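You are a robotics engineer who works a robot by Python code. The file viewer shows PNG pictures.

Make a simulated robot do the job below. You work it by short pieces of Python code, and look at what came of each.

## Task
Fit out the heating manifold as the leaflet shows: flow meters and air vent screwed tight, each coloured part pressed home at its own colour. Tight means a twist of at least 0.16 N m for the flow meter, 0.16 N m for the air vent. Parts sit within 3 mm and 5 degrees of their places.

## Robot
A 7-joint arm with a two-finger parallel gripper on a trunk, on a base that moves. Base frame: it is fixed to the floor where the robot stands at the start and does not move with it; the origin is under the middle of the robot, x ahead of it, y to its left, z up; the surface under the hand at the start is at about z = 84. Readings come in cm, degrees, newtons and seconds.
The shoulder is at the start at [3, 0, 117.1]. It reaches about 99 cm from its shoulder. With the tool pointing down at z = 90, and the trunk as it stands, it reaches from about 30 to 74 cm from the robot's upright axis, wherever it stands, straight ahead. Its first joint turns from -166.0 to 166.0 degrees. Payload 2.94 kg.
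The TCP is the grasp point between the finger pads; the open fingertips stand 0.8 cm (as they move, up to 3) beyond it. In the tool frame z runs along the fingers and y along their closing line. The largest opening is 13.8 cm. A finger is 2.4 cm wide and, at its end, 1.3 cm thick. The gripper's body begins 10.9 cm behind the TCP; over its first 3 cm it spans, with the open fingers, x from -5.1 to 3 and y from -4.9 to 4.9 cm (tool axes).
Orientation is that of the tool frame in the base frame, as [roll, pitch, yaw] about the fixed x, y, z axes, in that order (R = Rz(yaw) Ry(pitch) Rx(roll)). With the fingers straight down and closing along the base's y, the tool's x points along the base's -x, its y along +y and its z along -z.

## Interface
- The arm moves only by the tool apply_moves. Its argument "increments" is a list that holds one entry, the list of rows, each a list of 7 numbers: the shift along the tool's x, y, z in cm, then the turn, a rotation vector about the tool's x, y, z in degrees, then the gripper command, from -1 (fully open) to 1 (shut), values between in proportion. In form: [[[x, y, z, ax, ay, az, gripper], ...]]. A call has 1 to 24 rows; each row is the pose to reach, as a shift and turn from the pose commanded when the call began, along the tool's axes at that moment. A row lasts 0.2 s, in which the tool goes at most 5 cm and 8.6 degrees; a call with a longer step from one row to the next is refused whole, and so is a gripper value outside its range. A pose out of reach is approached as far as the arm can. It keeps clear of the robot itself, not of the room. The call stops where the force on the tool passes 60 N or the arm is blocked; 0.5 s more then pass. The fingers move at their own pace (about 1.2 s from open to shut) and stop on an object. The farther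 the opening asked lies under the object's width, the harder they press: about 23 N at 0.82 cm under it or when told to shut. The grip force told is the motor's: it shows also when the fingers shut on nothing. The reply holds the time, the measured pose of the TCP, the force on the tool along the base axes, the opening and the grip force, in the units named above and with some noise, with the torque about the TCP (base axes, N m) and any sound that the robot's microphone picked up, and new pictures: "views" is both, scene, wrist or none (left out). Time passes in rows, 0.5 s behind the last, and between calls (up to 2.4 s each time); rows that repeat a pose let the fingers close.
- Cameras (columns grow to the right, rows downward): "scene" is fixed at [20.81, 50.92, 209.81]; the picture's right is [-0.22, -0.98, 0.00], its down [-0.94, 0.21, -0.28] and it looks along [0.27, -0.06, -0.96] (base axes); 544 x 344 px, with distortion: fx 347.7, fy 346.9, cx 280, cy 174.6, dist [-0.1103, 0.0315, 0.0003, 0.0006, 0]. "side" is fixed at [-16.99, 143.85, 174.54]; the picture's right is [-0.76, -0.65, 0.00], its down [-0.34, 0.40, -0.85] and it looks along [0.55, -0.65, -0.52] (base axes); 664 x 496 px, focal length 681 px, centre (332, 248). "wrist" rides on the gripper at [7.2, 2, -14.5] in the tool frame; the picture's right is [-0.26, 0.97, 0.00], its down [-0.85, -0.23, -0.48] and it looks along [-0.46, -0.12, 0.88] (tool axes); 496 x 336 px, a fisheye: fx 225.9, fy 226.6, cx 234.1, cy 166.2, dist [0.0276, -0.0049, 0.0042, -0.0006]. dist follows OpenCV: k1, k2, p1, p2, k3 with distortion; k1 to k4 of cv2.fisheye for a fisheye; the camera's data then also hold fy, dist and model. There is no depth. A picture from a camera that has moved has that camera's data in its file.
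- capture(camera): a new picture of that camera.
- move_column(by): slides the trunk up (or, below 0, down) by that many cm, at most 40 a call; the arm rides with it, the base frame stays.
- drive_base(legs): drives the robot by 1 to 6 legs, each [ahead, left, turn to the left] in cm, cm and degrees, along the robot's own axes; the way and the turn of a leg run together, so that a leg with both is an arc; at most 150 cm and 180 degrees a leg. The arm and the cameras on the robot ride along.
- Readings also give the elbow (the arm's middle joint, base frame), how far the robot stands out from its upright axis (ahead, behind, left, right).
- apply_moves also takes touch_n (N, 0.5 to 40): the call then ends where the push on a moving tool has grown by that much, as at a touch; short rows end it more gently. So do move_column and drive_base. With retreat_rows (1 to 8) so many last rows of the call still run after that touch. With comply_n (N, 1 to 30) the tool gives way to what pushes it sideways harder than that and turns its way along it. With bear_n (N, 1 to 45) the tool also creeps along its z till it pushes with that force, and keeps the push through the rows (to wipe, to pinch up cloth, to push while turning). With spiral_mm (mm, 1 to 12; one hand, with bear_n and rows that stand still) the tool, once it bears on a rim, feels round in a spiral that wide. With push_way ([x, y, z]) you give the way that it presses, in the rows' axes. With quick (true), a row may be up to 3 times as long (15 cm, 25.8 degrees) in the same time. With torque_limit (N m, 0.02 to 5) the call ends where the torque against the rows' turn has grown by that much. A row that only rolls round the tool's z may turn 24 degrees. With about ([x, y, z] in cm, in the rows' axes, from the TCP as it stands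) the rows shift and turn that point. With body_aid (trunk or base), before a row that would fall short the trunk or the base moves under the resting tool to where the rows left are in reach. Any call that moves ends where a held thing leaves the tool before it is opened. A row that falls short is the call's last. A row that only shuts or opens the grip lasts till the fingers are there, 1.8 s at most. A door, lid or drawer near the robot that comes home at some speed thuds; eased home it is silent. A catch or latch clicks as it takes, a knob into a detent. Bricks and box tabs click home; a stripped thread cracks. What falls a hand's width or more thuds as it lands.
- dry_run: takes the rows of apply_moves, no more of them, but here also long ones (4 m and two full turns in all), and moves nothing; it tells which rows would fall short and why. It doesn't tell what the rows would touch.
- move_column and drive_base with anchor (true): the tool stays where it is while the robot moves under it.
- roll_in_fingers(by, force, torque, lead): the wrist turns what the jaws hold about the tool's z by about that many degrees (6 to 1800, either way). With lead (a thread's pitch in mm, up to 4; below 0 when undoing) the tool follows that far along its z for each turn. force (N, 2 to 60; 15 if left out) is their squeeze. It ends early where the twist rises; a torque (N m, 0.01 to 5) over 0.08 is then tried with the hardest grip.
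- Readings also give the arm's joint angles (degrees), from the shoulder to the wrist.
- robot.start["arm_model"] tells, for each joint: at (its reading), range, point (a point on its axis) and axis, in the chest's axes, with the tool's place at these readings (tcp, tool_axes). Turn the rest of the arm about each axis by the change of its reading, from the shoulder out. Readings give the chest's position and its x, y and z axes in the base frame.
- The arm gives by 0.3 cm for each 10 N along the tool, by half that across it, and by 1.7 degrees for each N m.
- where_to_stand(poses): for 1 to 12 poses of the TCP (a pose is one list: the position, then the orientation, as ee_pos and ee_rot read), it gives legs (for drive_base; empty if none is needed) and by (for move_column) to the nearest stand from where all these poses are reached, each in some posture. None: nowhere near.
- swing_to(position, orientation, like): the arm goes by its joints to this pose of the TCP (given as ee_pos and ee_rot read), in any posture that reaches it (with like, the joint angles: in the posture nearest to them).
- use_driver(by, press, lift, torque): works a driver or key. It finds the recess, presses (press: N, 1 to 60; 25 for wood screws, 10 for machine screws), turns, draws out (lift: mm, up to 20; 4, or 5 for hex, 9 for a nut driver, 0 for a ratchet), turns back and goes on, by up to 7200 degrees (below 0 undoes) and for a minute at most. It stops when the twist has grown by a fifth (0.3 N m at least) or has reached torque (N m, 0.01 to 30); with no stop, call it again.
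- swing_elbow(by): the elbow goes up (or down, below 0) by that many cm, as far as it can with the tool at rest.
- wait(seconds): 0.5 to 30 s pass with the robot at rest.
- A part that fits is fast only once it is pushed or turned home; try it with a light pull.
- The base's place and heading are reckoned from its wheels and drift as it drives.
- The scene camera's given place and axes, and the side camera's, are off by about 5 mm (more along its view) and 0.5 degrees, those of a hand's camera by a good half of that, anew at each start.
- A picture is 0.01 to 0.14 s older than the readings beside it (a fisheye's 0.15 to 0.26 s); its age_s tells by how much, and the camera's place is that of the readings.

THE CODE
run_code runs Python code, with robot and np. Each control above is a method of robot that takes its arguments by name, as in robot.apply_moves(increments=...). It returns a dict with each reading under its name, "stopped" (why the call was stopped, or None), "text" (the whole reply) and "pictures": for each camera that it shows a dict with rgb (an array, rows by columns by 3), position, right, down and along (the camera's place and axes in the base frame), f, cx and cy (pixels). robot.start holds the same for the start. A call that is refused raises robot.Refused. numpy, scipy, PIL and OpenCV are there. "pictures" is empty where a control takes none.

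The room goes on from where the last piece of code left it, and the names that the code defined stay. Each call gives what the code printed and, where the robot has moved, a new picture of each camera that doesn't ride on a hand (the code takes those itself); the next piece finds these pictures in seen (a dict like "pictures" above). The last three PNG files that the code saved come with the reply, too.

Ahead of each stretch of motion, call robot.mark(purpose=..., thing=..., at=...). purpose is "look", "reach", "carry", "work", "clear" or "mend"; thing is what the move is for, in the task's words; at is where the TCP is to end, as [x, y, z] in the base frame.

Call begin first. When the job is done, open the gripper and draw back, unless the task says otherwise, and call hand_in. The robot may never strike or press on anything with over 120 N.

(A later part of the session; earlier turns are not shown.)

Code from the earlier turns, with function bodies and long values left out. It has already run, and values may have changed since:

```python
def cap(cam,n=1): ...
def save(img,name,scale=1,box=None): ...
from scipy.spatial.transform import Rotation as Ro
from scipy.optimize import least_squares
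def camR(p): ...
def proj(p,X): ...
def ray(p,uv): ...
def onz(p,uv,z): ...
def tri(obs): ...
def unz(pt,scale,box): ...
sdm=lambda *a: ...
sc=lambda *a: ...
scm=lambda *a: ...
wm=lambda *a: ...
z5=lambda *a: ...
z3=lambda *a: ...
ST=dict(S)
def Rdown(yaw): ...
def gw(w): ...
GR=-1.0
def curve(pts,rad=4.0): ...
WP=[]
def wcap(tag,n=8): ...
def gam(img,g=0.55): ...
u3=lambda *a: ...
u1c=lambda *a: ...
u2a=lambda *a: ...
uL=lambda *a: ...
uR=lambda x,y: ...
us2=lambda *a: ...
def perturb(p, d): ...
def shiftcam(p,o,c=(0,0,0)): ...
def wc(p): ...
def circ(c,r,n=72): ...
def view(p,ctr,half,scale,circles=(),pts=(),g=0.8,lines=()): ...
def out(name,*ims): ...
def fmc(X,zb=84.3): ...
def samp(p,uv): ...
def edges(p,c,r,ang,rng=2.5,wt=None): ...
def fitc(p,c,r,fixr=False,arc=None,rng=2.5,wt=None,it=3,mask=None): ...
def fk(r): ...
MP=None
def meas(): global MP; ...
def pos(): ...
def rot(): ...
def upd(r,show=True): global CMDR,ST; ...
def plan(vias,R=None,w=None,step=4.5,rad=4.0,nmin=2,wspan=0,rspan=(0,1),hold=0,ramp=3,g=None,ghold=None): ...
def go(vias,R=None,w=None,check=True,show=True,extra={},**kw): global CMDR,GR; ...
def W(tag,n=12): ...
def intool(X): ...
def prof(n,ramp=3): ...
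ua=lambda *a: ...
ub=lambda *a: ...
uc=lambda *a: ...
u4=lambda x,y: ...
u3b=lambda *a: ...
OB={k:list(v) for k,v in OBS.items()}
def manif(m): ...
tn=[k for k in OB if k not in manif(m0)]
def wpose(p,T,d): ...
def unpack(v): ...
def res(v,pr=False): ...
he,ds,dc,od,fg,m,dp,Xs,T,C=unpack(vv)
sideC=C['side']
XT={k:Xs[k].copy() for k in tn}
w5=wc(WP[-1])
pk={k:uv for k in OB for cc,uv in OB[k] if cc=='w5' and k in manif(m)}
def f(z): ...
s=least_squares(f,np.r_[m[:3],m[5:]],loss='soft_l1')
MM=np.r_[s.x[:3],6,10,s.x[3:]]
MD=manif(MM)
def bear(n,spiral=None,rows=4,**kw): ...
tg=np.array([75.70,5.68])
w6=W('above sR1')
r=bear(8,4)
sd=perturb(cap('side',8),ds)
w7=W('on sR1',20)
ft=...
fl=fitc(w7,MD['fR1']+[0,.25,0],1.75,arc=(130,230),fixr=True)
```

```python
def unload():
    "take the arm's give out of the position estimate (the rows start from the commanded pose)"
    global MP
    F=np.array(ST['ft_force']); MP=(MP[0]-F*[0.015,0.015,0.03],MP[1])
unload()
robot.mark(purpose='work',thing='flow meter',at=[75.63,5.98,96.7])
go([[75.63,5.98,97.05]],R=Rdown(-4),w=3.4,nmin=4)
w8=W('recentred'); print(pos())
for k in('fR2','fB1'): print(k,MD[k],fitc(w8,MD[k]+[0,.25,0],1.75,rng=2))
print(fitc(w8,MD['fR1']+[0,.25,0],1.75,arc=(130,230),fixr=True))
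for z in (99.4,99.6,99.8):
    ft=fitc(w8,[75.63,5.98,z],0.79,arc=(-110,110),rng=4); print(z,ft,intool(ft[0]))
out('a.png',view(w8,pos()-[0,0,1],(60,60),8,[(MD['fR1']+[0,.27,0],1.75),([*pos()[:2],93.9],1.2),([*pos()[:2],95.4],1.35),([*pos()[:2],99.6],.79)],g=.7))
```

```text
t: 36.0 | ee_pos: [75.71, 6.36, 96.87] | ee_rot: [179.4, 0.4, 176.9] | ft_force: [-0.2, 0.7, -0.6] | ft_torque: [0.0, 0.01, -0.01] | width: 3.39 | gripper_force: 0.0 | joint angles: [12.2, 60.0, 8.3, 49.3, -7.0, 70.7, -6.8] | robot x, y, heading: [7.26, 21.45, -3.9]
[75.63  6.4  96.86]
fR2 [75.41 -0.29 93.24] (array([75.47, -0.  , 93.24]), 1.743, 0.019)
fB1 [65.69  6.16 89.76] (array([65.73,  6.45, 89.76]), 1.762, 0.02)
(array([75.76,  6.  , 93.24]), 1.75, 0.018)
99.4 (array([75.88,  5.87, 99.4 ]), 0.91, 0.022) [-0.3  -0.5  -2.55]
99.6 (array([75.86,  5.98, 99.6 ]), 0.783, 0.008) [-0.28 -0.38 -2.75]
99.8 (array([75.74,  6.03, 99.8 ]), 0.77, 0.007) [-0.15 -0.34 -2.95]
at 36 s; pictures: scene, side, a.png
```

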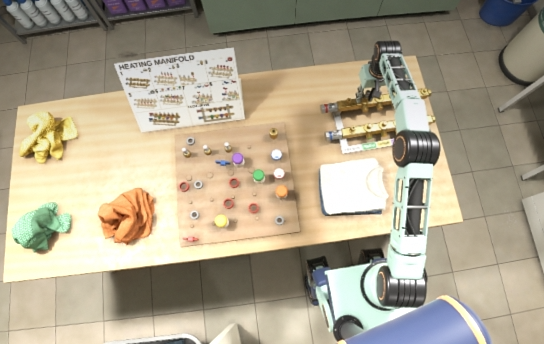

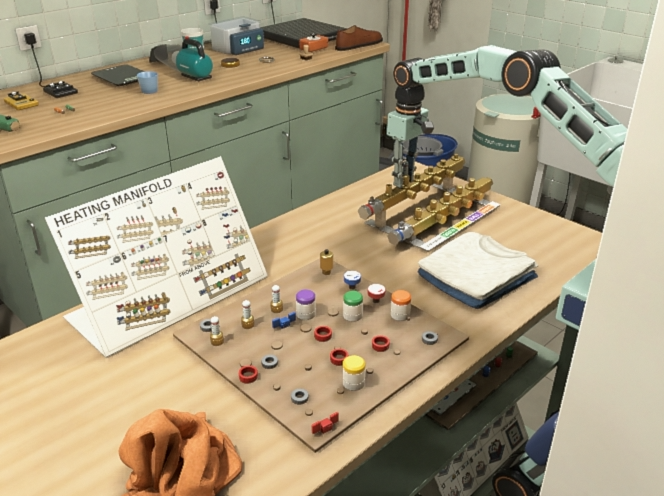

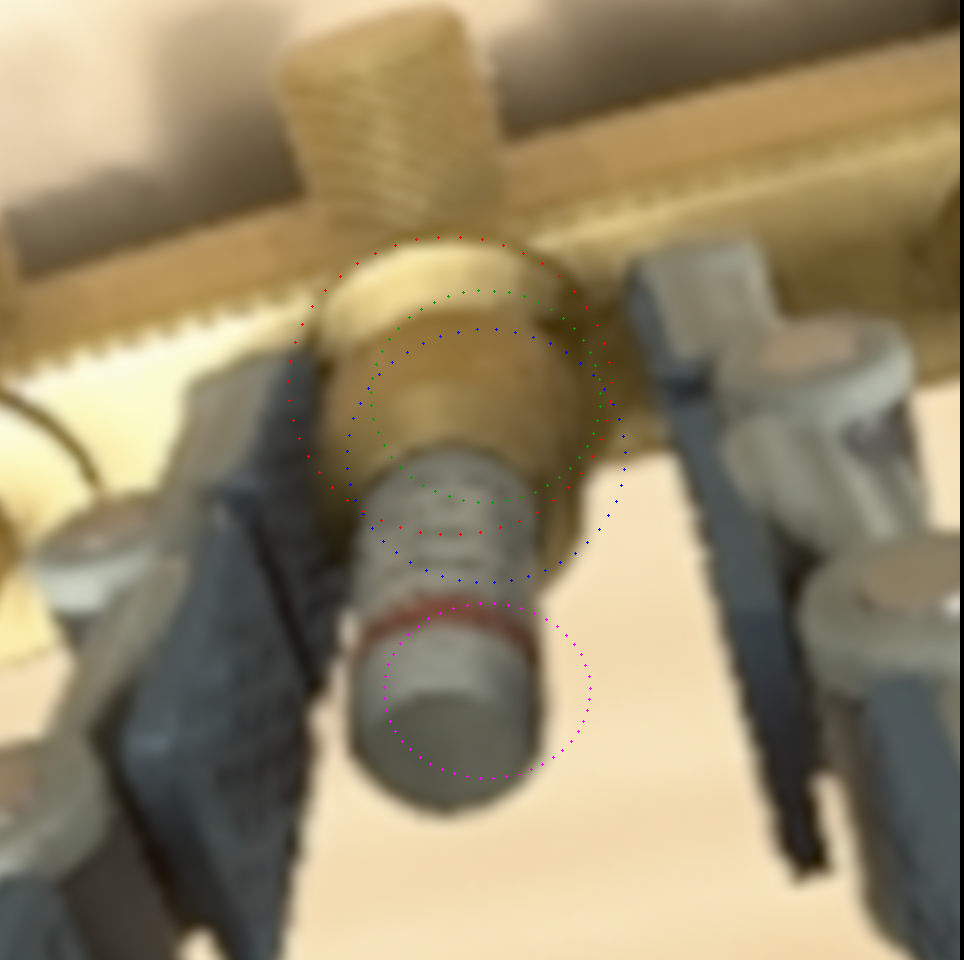

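```python
CMDR=rot()
go([[75.73,6.0,97.05]],R=Rdown(-4),nmin=3)
w9=W('recentred'); ft=fitc(w9,[75.73,6.0,99.75],0.78,arc=(-110,110),rng=4); print(pos(),ft,intool(ft[0]))
if np.hypot(*intool(ft[0])[:2])<0.2:
    r=upd(robot.roll_in_fingers(by=1080,force=15,torque=0.24,lead=1.5)); print(r['text'])
    w10=W('rolled'); out('a.png',view(w10,pos()-[0,0,1],(70,60),8,[(MD['fR1']+[0,.27,0],1.75),([*pos()[:2],93.4],1.2),([*pos()[:2],99.3],.79)],g=.7))
```

```text
t: 36.8 | ee_pos: [75.7, 5.95, 97.09] | ee_rot: [-179.7, 0.0, 176.4] | ft_force: [-0.1, -0.6, 0.9] | ft_torque: [-0.02, -0.02, -0.02] | width: 3.39 | gripper_force: 0.1 | joint angles: [11.8, 60.7, 7.7, 47.7, -7.4, 71.9, -6.3] | robot x, y, heading: [7.26, 21.45, -3.9]
[75.69  5.95 97.05] (array([75.66,  5.94, 99.75]), 0.786, 0.008) [ 0.03 -0.03 -2.7 ]
t: 101.4 | ee_pos: [75.61, 6.03, 96.44] | ee_rot: [-179.9, 0.4, 63.5] | ft_force: [-0.1, -0.2, -0.3] | mean force: [-0.01, 0.03, -0.02] | ft_torque: [0.0, 0.03, -0.01] | width: 3.97 | gripper_force: 0.0 | joint angles: [2.3, 61.9, -16.2, 47.5, 14.5, 72.3, 97.5] | robot x, y, heading: [7.26, 21.45, -3.9] | fingers rolled: 1028.0 | strokes: 8 | stopped: the twist at the wrist rose to the torque asked for
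t: 101.4
ee_pos: [75.61, 6.03, 96.44]
ee_rot: [-179.9, 0.4, 63.5]
ft_force: [-0.1, -0.2, -0.3]
mean force: [-0.01, 0.03, -0.02]
ft_torque: [0.0, 0.03, -0.01]
width: 3.97
gripper_force: 0.0
joint angles: [2.3, 61.9, -16.2, 47.5, 14.5, 72.3, 97.5]
elbow: [43.11, 16.52, 131.52]
trunk travel left (down, up): [-39.3, 6.1]
robot x, y, heading: [7.26, 21.45, -3.9]
stands out: [76.4, 28.3, 28.3, 28.3]
chest position: [7.08, 21.4, 117.08]
chest axes: [[0.9974, -0.0727, 0.0], [0.0727, 0.9974, 0.0], [0.0, 0.0, 1.0]]
stops so far: 1
fingers rolled: 1028.0
strokes: 8
stopped: the twist at the wrist rose to the torque asked for
at 101 s; pictures: scene, side, a.png
```

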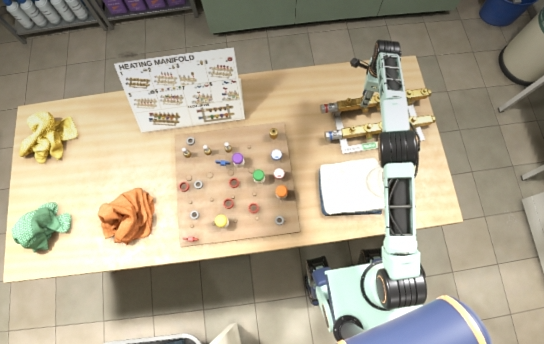

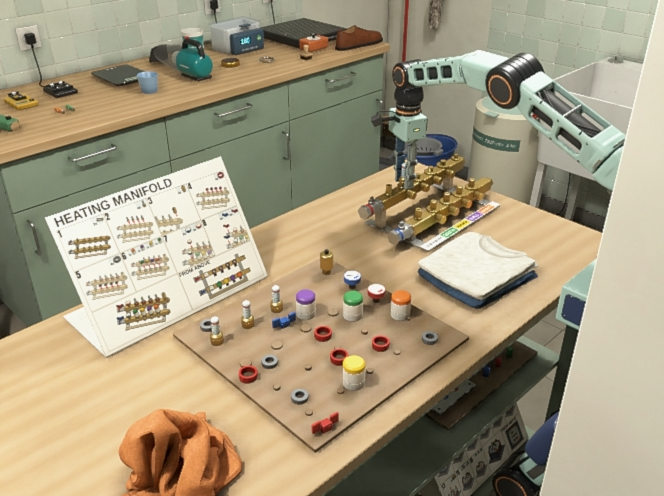

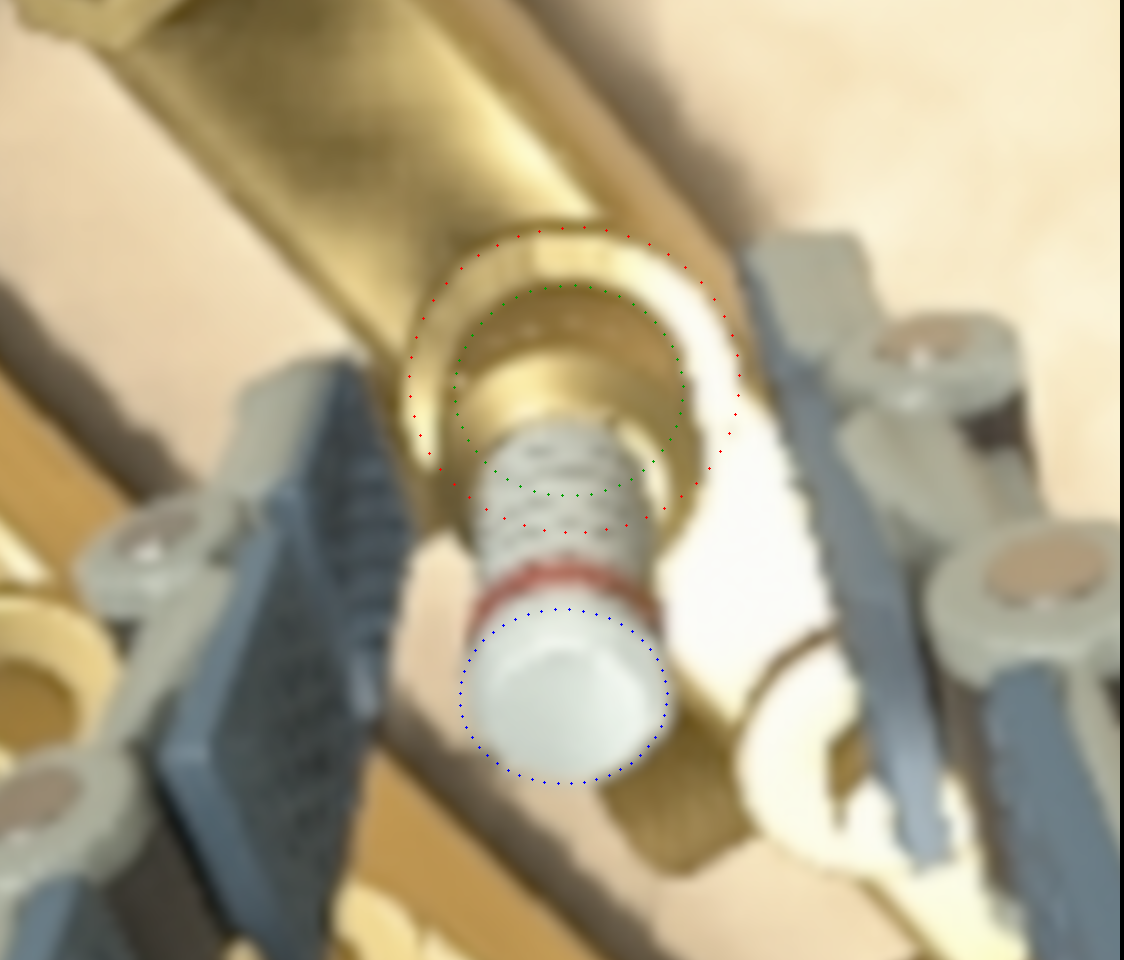

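```python
def basexy(): return np.array(ST['robot x, y, heading'][:2])
def head(): a=ST['chest axes']; return np.degrees(np.arctan2(a[1][0],a[0][0]))
def standat(y,extra=0.0): return np.array([6.6+extra+(y-21.45)*0.09,y])
def drive(stand):
    global CMDR
    d=np.array(stand)-basexy(); h=head(); l=Ro.from_euler('z',-h,degrees=True).apply([*d,0])
    r=upd(robot.drive_base(legs=[[float(l[0]),float(l[1]),0.0]]))
    if 'commanded pose is now' not in r['text']: CMDR=Ro.from_euler('z',head()-h,degrees=True)*CMDR
    return r
def sync():
    global CMDR,GR
    CMDR=rot(); GR=gw(ST['width'])
MM[:2]=[75.68,5.98]; MD=manif(MM)
sync()
fm=XT['fm3']; st=standat(30.5); d=np.r_[st-basexy(),0]; p=pos()
robot.mark(purpose='clear',thing='flow meter',at=[p[0],p[1],104])
go([[p[0],p[1],104.5],[73,25,104.5],np.array([fm[0],fm[1],97.5])-d],R=Rdown(-4),w=4.2,rad=3.5,rspan=(0.1,1))
robot.mark(purpose='reach',thing='flow meter',at=[fm[0],fm[1],88.05])
drive(st)
w=W('hover fm3'); f=fitc(w,[fm[0],fm[1],90.6],0.78,arc=(-120,120),rng=4); print(f,pos())
out('a.png',view(w,f[0],(110,70),6,[(f[0],f[1]),(XT['purple'],1.85),(XT['fm2'],.78),(XT['thB'],1.7)]))
```

```text
t: 105.5 | ee_pos: [70.32, 51.29, 97.43] | ee_rot: [179.8, -0.1, 175.7] | ft_force: [0.7, 0.4, 0.3] | ft_torque: [-0.01, -0.02, -0.01] | width: 4.13 | gripper_force: 0.1 | joint angles: [-28.5, 60.9, 5.4, 46.7, -4.7, 72.6, 32.7] | robot x, y, heading: [7.26, 21.45, -3.9]
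t: 108.8 | ee_pos: [70.82, 53.42, 97.43] | ee_rot: [179.8, -0.1, 175.6] | ft_force: [-0.1, 0.0, -0.6] | ft_torque: [0.03, -0.02, 0.02] | width: 4.13 | gripper_force: 0.1 | joint angles: [-28.5, 60.8, 5.4, 46.7, -4.7, 72.6, 32.7] | robot x, y, heading: [7.23, 23.48, -4.0] | stopped in leg 1: the robot was blocked (the scanner: something stands in the base's way); the commanded pose is now the measured one
(array([70.48, 60.52, 90.6 ]), 0.702, 0.01) [70.79 53.43 97.36]
at 109 s; pictures: scene, side, a.png
```

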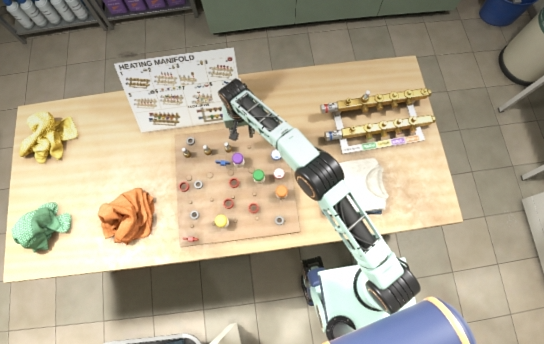

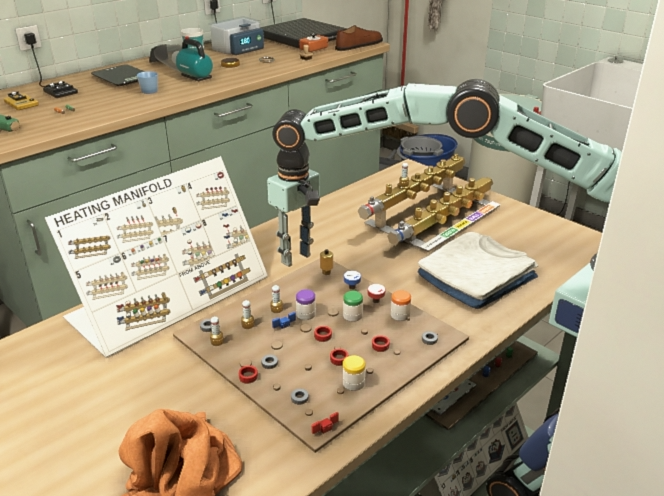

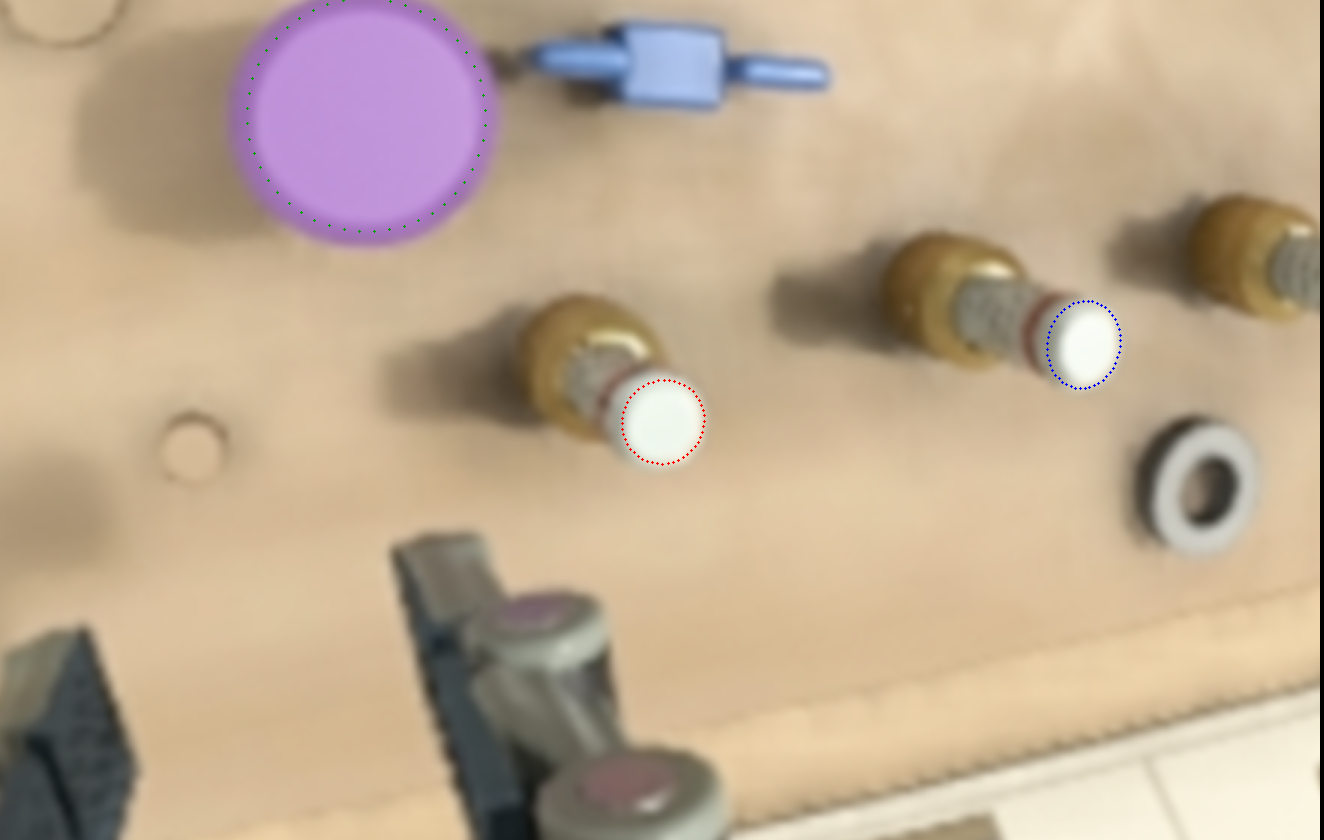

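```python
print(ST['text'])
sd=perturb(cap('side',12),ds); scn=perturb(cap('scene',12),dc)
save(gam(sd['f32'],.6),'a.png',6,(400,290,620,496))
save(gam(scn['f32'],.6),'b.png',7,(270,215,450,344))
for pt in [(775,670),(345,1066)]:
    print([onz(sideC,z3(*pt),z) for z in (40,45,50,55)])
```

```text
t: 108.8
ee_pos: [70.82, 53.42, 97.43]
ee_rot: [179.8, -0.1, 175.6]
ft_force: [-0.1, 0.0, -0.6]
ft_torque: [0.03, -0.02, 0.02]
width: 4.13
gripper_force: 0.1
joint angles: [-28.5, 60.8, 5.4, 46.7, -4.7, 72.6, 32.7]
elbow: [40.36, 37.07, 131.61]
trunk travel left (down, up): [-39.3, 6.1]
robot x, y, heading: [7.23, 23.48, -4.0]
stands out: [66.2, 28.3, 39.2, 28.3]
chest position: [7.51, 23.54, 117.22]
chest axes: [[0.9974, -0.0725, 0.0], [0.0725, 0.9974, 0.0], [0.0, 0.0, 1.0]]
stops so far: 2
stopped in leg 1: the robot was blocked (the scanner: something stands in the base's way); the commanded pose is now the measured one
[array([ 31.95, -16.12,  40.  ]), array([ 30.11, -10.17,  45.  ]), array([28.27, -4.22, 50.  ]), array([26.43,  1.74, 55.  ])]
[array([37.46, 50.24, 40.  ]), array([35.41, 53.73, 45.  ]), array([33.37, 57.22, 50.  ]), array([31.32, 60.72, 55.  ])]
at 109 s; pictures: a.png, b.png
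```

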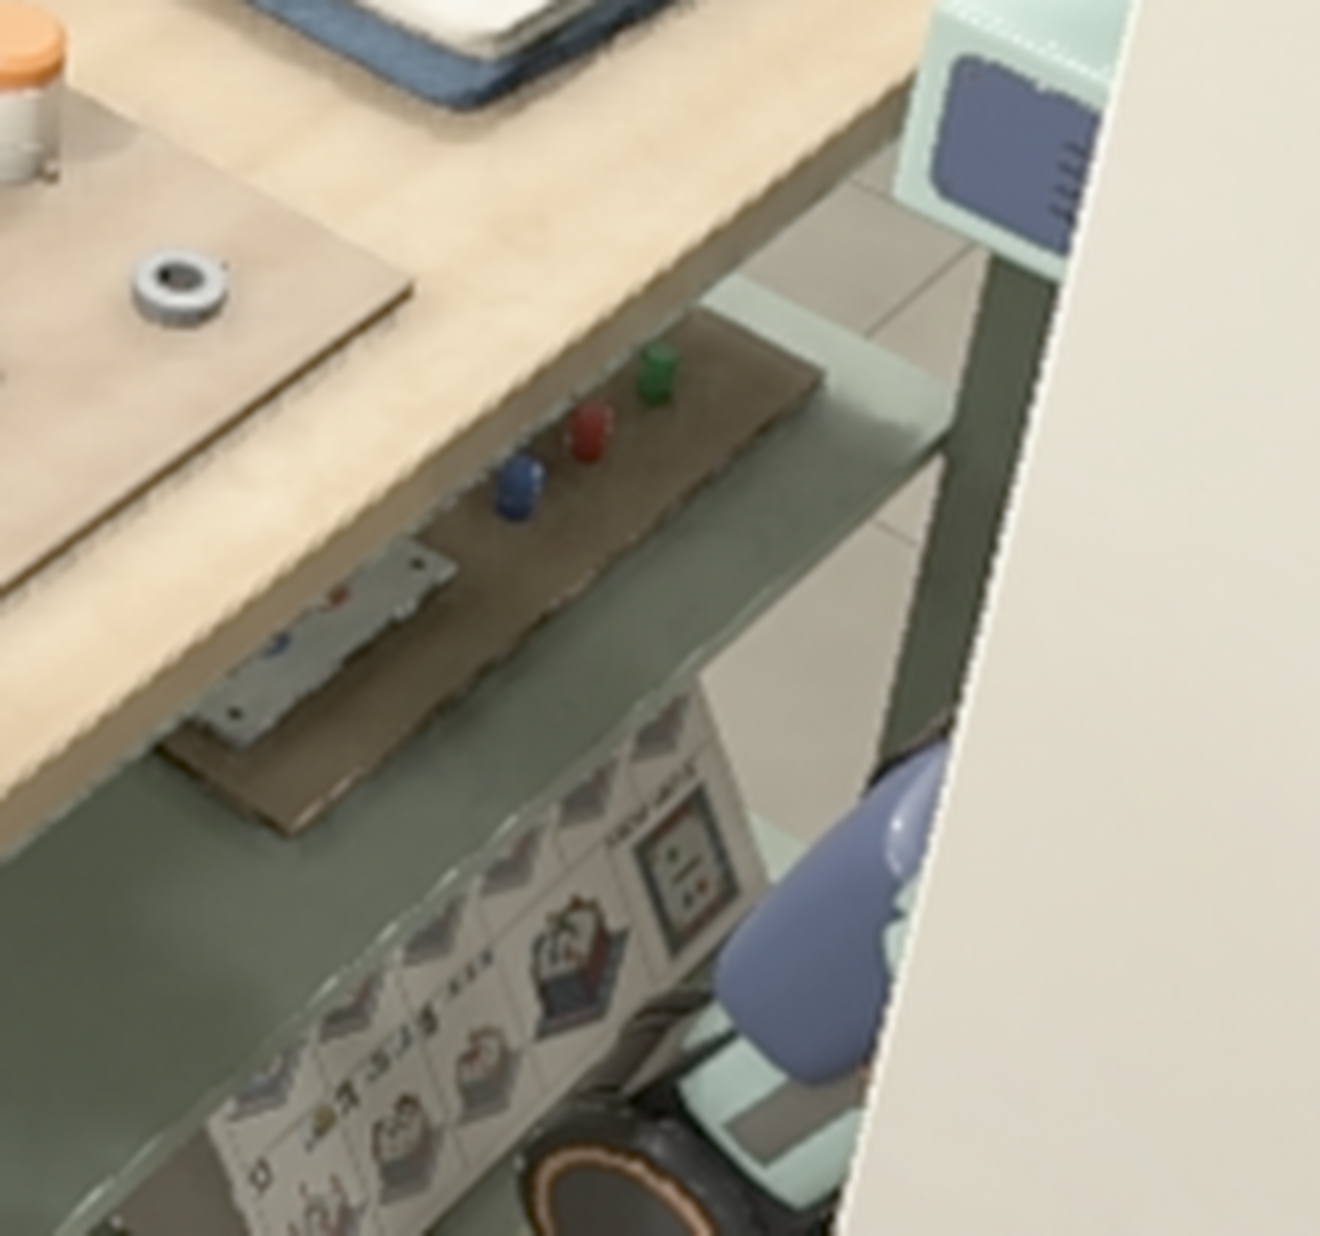

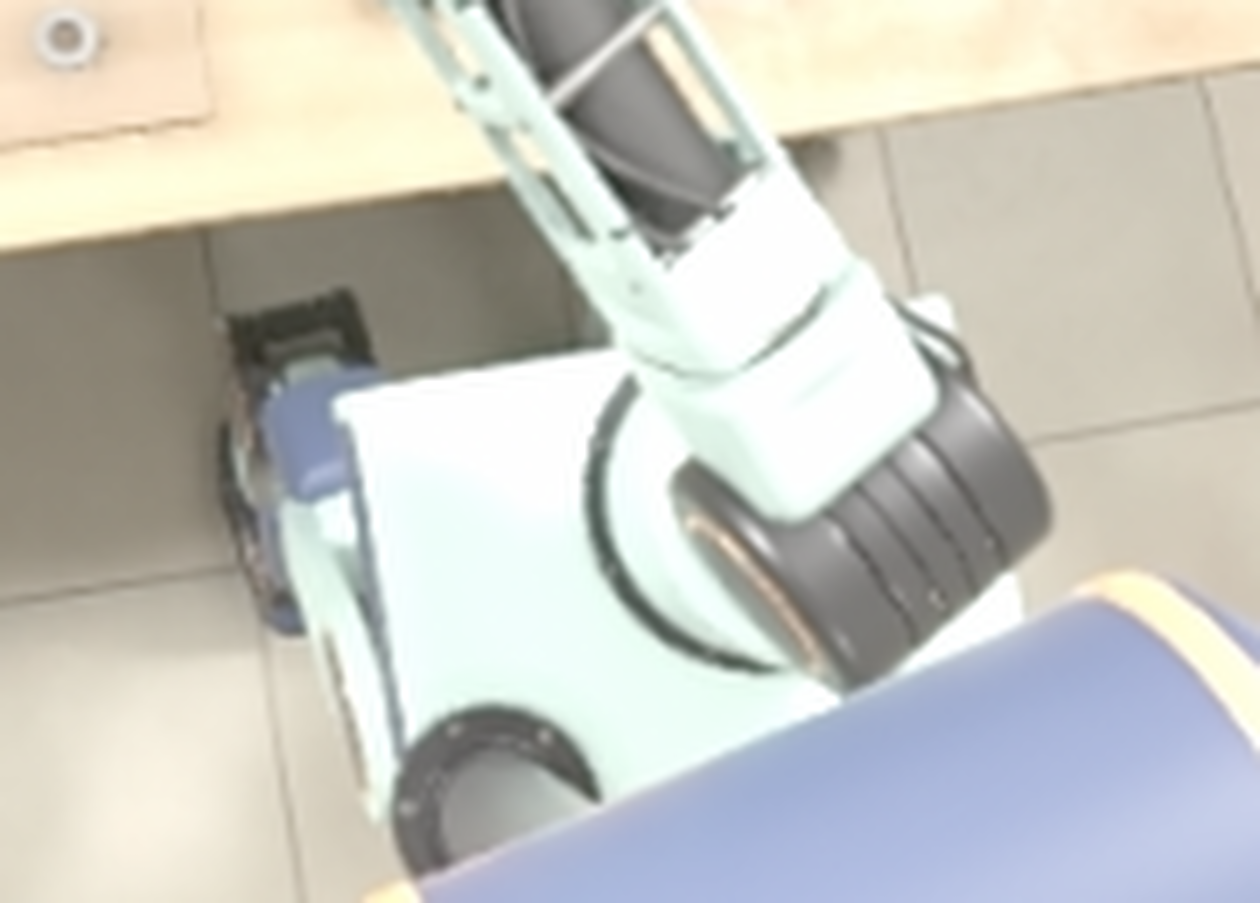

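```python
def basexy(): return np.array(ST['chest position'][:2])
def standat(y,extra=0.0): return np.array([6.0+extra+(y-23.5)*0.084,y])
robot.mark(purpose='reach',thing='flow meter',at=[fm[0],fm[1],88.05])
drive(standat(30.7,-0.2)); print(basexy(),head())
w=W('hover fm3'); f=fitc(w,[fm[0],fm[1],90.6],0.72,arc=(-120,120),rng=4); print(f,pos())
out('a.png',view(w,f[0],(110,70),6,[(f[0],f[1]),(XT['purple'],1.85),(XT['fm2'],.78),(XT['thB'],1.7)]))
```

```text
t: 110.4 | ee_pos: [70.81, 60.78, 97.5] | ee_rot: [179.8, -0.1, 175.6] | ft_force: [0.2, 0.4, -0.1] | ft_torque: [-0.05, 0.01, 0.0] | width: 4.13 | gripper_force: 0.1 | joint angles: [-28.5, 60.8, 5.4, 46.7, -4.7, 72.6, 32.7] | robot x, y, heading: [7.27, 31.06, -4.4]
[ 7.28 30.95] 4.197878056485623
(array([70.32, 60.52, 90.6 ]), 0.796, 0.021) [70.77 60.74 97.37]
at 110 s; pictures: scene, side, a.png
```

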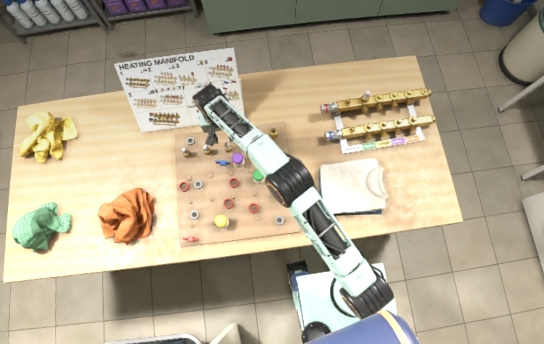

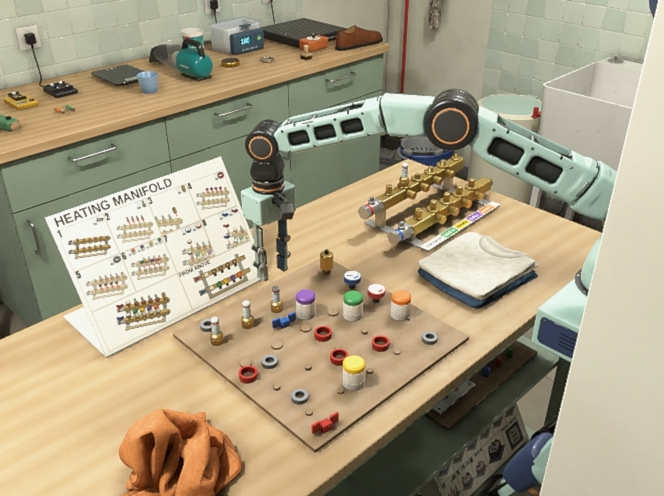

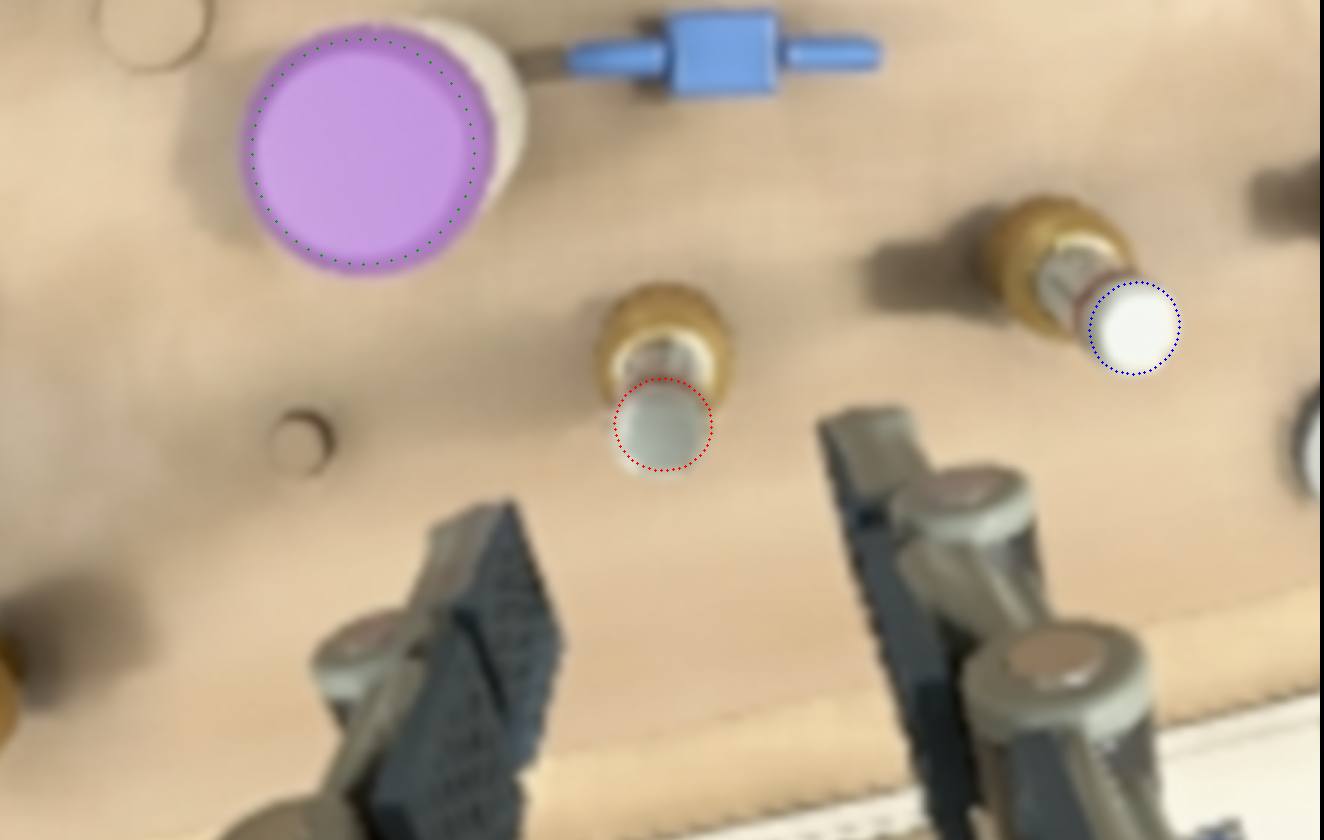

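```python
def head(): a=ST['chest axes']; return np.degrees(np.arctan2(a[0][1],a[0][0]))
def standat(y,extra=0.0): return np.array([6.6+extra+(y-23.5)*0.084,y])
sync()
def fmtop(w,c,rng=4): return fitc(w,c,0.79,arc=(-125,125),rng=rng,wt=[1,0,-1])
f=fmtop(w,[fm[0],fm[1],90.6]); print(f, fmtop(w,XT['fm2']))
c=f[0]
go([[c[0],c[1],94],[c[0],c[1],88.05]],R=Rdown(-4),step=2.2,rad=2)
w=W('at fm3'); f=fmtop(w,c); print(f,intool(f[0]))
out('a.png',view(w,pos()-[0,0,1],(70,60),6,[([*pos()[:2],90.6],0.79),([*pos()[:2],86.4],1.35),(f[0],f[1])]))
```

```text
(array([70.4 , 60.42, 90.6 ]), 0.78, 0.009) (array([71.17, 68.4 , 90.63]), 0.789, 0.01)
t: 112.0 | ee_pos: [70.29, 60.44, 87.99] | ee_rot: [179.9, -0.3, 176.2] | ft_force: [0.1, 0.1, 0.1] | ft_torque: [0.0, -0.01, 0.02] | width: 4.13 | gripper_force: 0.0 | joint angles: [-28.4, 66.7, 5.0, 50.8, -4.9, 62.7, 32.3] | robot x, y, heading: [7.27, 31.1, -4.4]
(array([70.3 , 60.47, 90.6 ]), 0.766, 0.019) [ 0.04  0.05 -2.57]
at 112 s; pictures: scene, side, a.png
```

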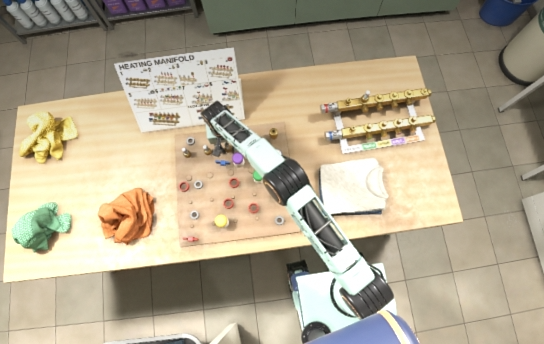

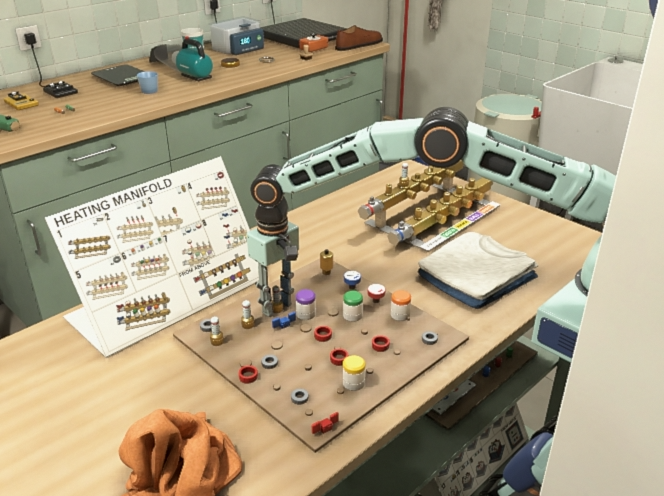

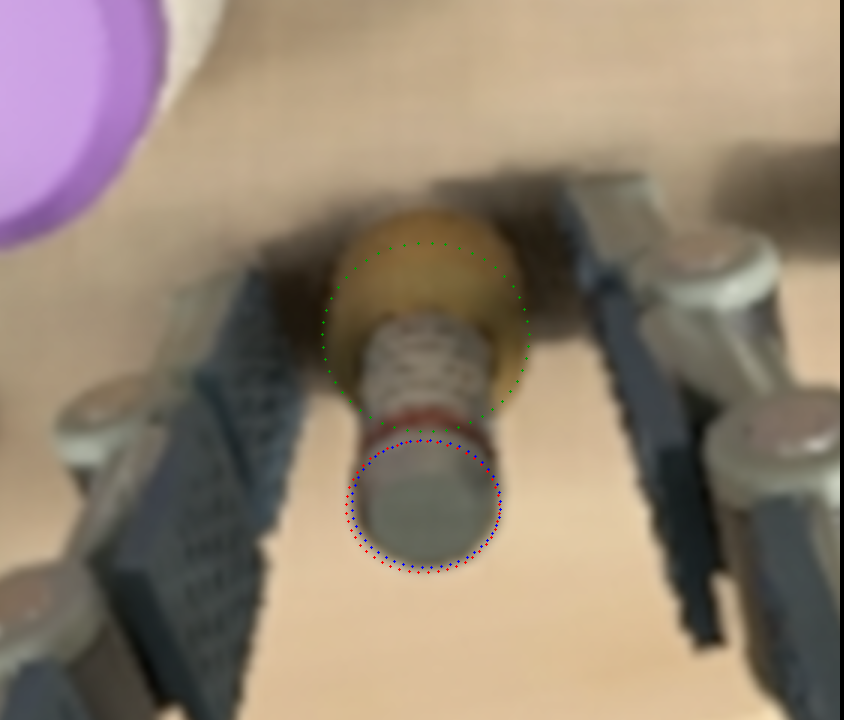

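```python
def grip(w,hold=0):
    global GR
    GR=gw(w); return upd(robot.apply_moves(increments=[[[0,0,0,0,0,0,GR]]*(1+hold)],views='none'))
grip(1.6)
tg=MD['fR2']
robot.mark(purpose='carry',thing='flow meter',at=[tg[0],tg[1],97.1])
upd(robot.move_column(by=5.0))
st=standat(12.5); d=np.r_[st-basexy(),0]; p=pos(); print(p,ST['chest position'])
go([[p[0],p[1],100],[p[0]+2,p[1]-14,105.3],np.array([tg[0],tg[1],105.3])-d],R=Rdown(-4),rad=7)
drive(st); print(basexy(),head())
w=W('hover sR2'); out('a.png',view(w,MD['fR2']+[-3,2,0],(110,75),6,[(MD[k],1.75) for k in MD if k[:2] in('fR','fB')]+[(MD[k],.31) for k in('wR','wB')],g=1.1))
```

```text
t: 112.8 | ee_pos: [70.49, 60.45, 88.04] | ee_rot: [179.9, -0.3, 176.2] | ft_force: [0.5, -0.1, 0.1] | mean force: [0.05, 0.19, 0.26] | ft_torque: [0.0, -0.01, -0.03] | width: 2.6 | gripper_force: 22.4 | joint angles: [-28.4, 67.0, 5.0, 50.2, -4.9, 63.1, 32.3] | robot x, y, heading: [7.27, 31.1, -4.4]
t: 114.0 | ee_pos: [70.4, 60.43, 92.97] | ee_rot: [179.9, -0.3, 176.2] | ft_force: [0.2, 0.1, -1.0] | ft_torque: [-0.02, 0.0, 0.02] | width: 2.6 | gripper_force: 23.2 | joint angles: [-28.5, 66.7, 4.8, 50.6, -4.7, 62.9, 32.2] | robot x, y, heading: [7.27, 31.1, -4.4]
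[70.35 60.4  92.93] [7.36, 30.86, 121.88]
t: 117.2 | ee_pos: [77.11, 18.34, 105.43] | ee_rot: [-179.7, 0.1, 176.2] | ft_force: [0.7, 1.3, -0.7] | ft_torque: [0.01, 0.0, 0.0] | width: 2.6 | gripper_force: 23.0 | joint angles: [7.4, 60.1, 3.4, 42.8, -3.3, 77.0, -5.3] | robot x, y, heading: [7.27, 31.1, -4.4]
t: 119.5 | ee_pos: [75.45, 0.01, 105.35] | ee_rot: [179.8, 0.3, 176.1] | ft_force: [-0.4, -0.1, -0.8] | ft_torque: [-0.02, -0.02, 0.0] | width: 2.6 | gripper_force: 23.0 | joint angles: [7.5, 60.1, 3.6, 42.7, -3.1, 77.1, -5.4] | robot x, y, heading: [6.04, 12.37, -4.1]
[ 5.85 12.56] -4.261156021626323
at 120 s; pictures: scene, side, a.png
```

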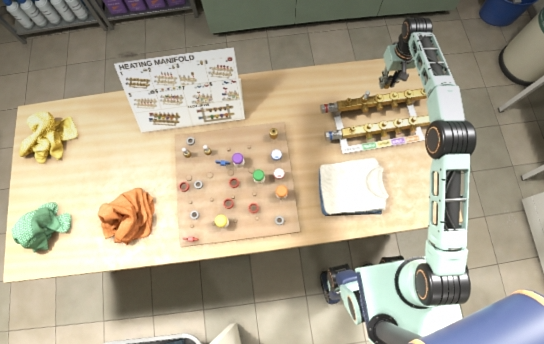

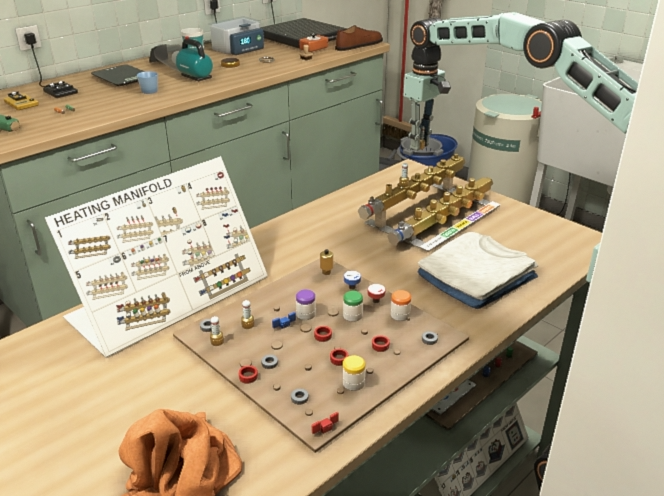

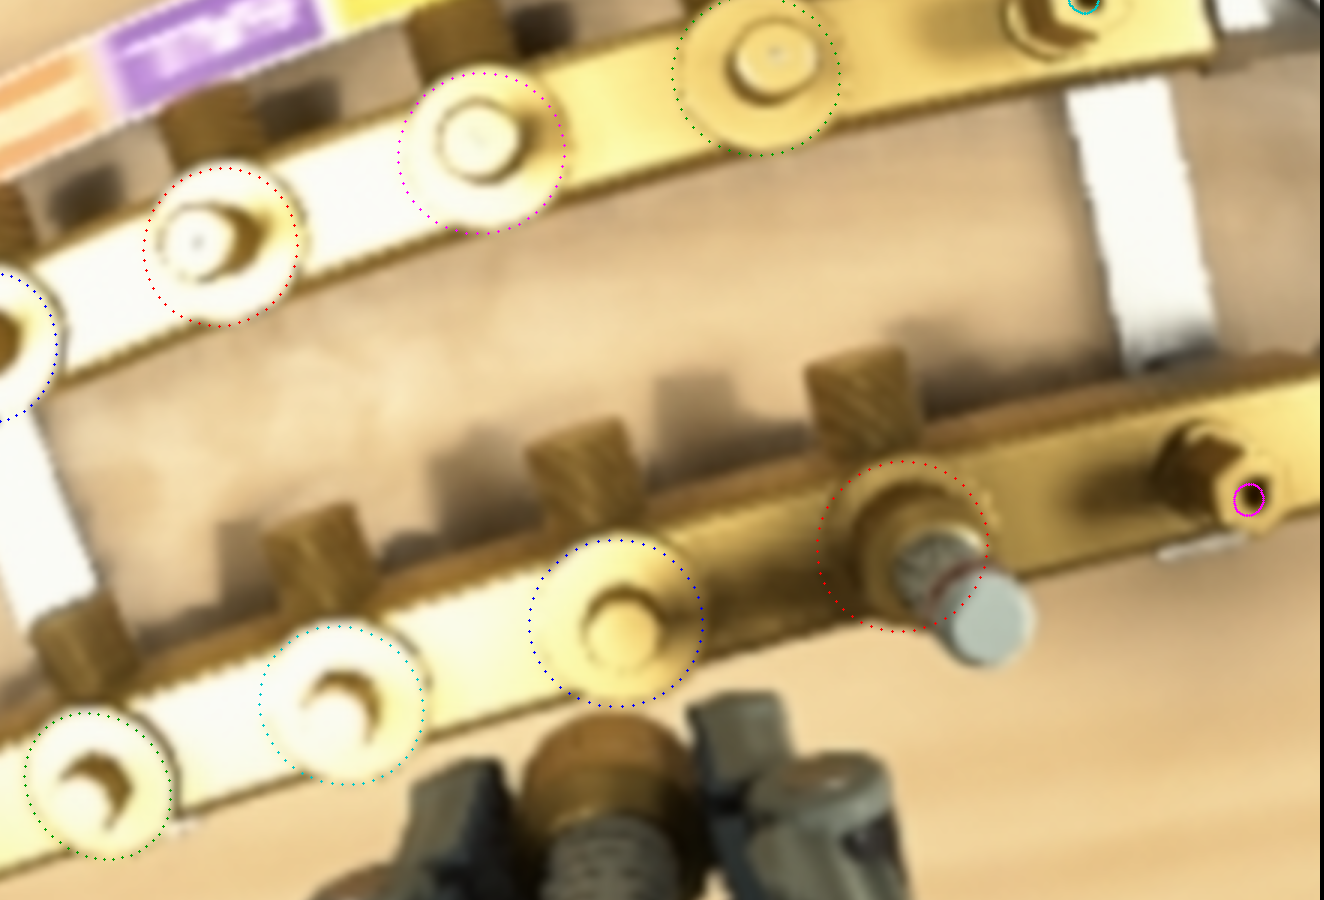

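```python
def locate(w,items,D,free_z=True,rng=3,it=4,show=True):
    "shift of a rigid set of horizontal circles; items: (key, radius, arc or None)"
    sh=np.zeros(3)
    for i in range(it):
        E=[]
        for k,r,arc in items:
            c=D[k]+sh; a0=np.arctan2(*(c-w['position'])[1::-1])
            ang=np.linspace(0,2*np.pi,48,endpoint=False) if arc is None else a0+np.radians(np.arange(arc[0],arc[1]+.1,7.5))
            q,g=edges(w,c,r,ang,rng if i==0 else 1.5)
            ok=(q[:,0]>3)&(q[:,0]<492)&(q[:,1]>3)&(q[:,1]<332)&(g>0.4)
            if ok.sum()>3: E.append((D[k],r,ray(w,q[ok]),np.minimum(g[ok]/2.5,1)))
        def f(s):
            o=[]
            for c,r,d,g in E:
                cc=c+[s[0],s[1],s[2]]; X=w['position']+d*((cc[2]-w['position'][2])/d[:,2])[:,None]
                o.append(g*(np.hypot(*(X-cc)[:,:2].T)-r-s[3]))
            return np.concatenate(o+[[s[2]*(0.05 if free_z else 30),s[3]*0.3]])
        s=least_squares(f,np.r_[sh,0],loss='cauchy',f_scale=0.04); sh=s.x[:3]
    if show: print('shift',sh,'dr',round(s.x[3],3),'n',len(s.fun),'med',round(np.median(np.abs(s.fun)),3))
    return sh
def mshift(sh):
    global MD
    MM[:2]+=sh[:2]; MD=manif(MM)
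def mview(w,ctr,name='a.png',extra=(),half=(100,70),sc=6,g=1.0):
    out(name,view(w,ctr,half,sc,[(MD[k],1.75) for k in MD if k[:2] in('fR','fB')]+[(MD[k],.31) for k in('wR','wB')]+list(extra),g=g))
FB=[(f'fB{i}',1.75,None) for i in(1,2,3,4)]
sh=locate(w,FB+[(f'fR{i}',1.75,None) for i in(2,3,4)],MD); mshift(sh)
ft=fmtop(w,pos()+[0,0,2.6]); print(ft,intool(ft[0]))
tg=MD['fR2']
go([[tg[0],tg[1],102],[tg[0],tg[1],98.7]],R=Rdown(-4),step=2,rad=1.5)
w=W('above sR2'); sh=locate(w,FB+[(f'fR{i}',1.75,None) for i in(3,4)]+[('fR2',1.75,(120,240))],MD); print(pos(),MD['fR2']+sh)
mview(w,MD['fR2']+[-3,0,0])
```

```text
shift [-0.09  0.12  0.03] dr -0.003 n 327 med 0.037
(array([ 75.41,  -0.04, 108.  ]), 0.769, 0.014) [-0.01  0.01 -2.6 ]
t: 121.2 | ee_pos: [75.35, 0.03, 98.71] | ee_rot: [179.8, 0.3, 176.1] | ft_force: [0.6, -0.6, -0.5] | ft_torque: [-0.01, 0.03, 0.01] | width: 2.6 | gripper_force: 23.3 | joint angles: [7.4, 63.4, 3.4, 47.3, -3.1, 69.2, -5.2] | robot x, y, heading: [6.03, 12.34, -4.1]
shift [ 0.06 -0.16 -0.02] dr -0.01 n 288 med 0.025
[75.35  0.04 98.66] [75.37 -0.05 93.22]
at 121 s; pictures: scene, side, a.png
```

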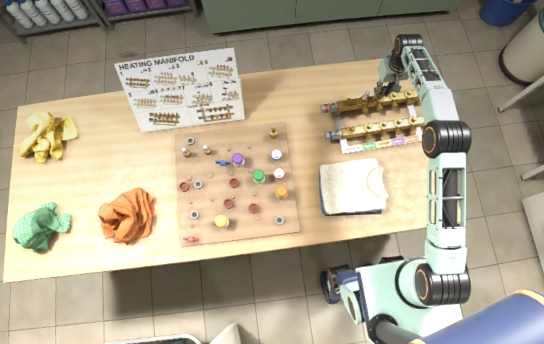

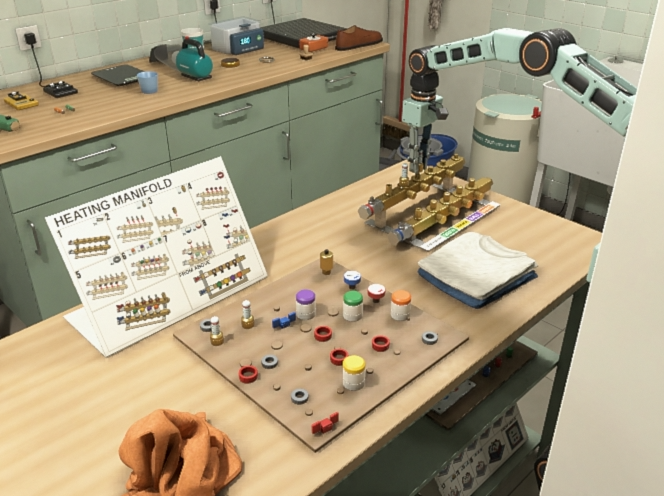

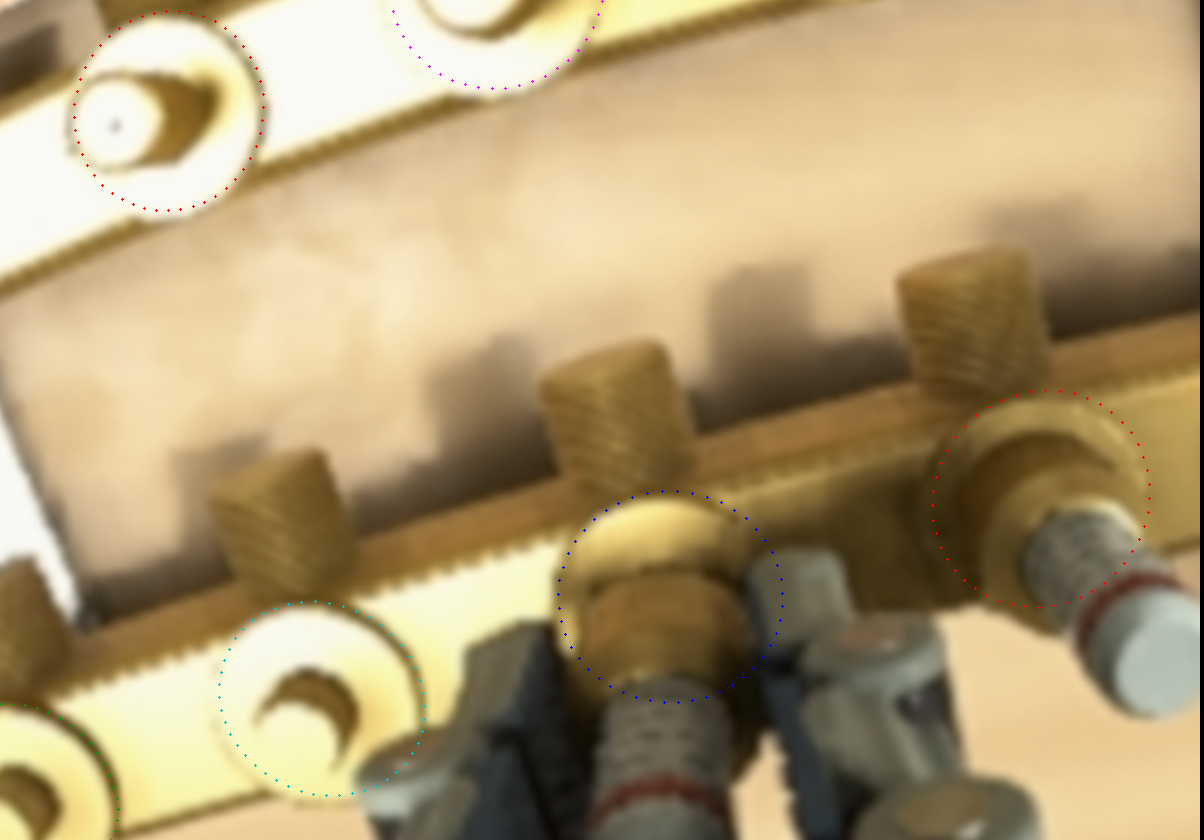

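```python
mshift(sh); tg=MD['fR2']
r=go([[tg[0],tg[1],98.2],[tg[0],tg[1],97.02]],R=Rdown(-4),step=0.45,rad=0.3,extra=dict(touch_n=6))
if pos()[2]<97.3 and np.hypot(*r['ft_force'][:2])<4:
    robot.mark(purpose='work',thing='flow meter',at=[tg[0],tg[1],96.6])
    r=upd(robot.roll_in_fingers(by=1440,force=15,torque=0.24,lead=1.5))
    w=W('rolled'); ft=fmtop(w,[*pos()[:2],99.3]); print(ft,intool(ft[0]))
    out('a.png',view(w,pos()-[0,0,1],(70,60),6,[(tg,1.75),([*pos()[:2],93.4],1.2),([*pos()[:2],99.3],.79)],g=.7))
```

```text
t: 122.8 | ee_pos: [75.43, -0.02, 97.06] | ee_rot: [179.8, 0.3, 176.1] | ft_force: [1.3, -0.5, -0.1] | ft_torque: [0.02, 0.01, 0.01] | width: 2.6 | gripper_force: 22.8 | joint angles: [7.5, 64.7, 3.3, 47.4, -3.1, 67.7, -5.2] | robot x, y, heading: [6.04, 12.34, -4.1]
t: 194.3 | ee_pos: [75.34, -0.02, 96.59] | ee_rot: [179.8, 0.3, -159.8] | ft_force: [-0.7, -0.1, -0.2] | mean force: [0.06, -0.05, 0.03] | ft_torque: [-0.03, 0.0, -0.02] | width: 4.07 | gripper_force: 0.0 | joint angles: [8.9, 65.2, 6.5, 47.7, -6.0, 67.3, -28.2] | robot x, y, heading: [6.03, 12.34, -4.1] | fingers rolled: 1113.0 | strokes: 9 | stopped: the twist at the wrist rose to the torque asked for
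(array([75.33,  0.02, 99.3 ]), 0.768, 0.018) [-0.03  0.06 -2.73]
at 194 s; pictures: scene, side, a.png
```

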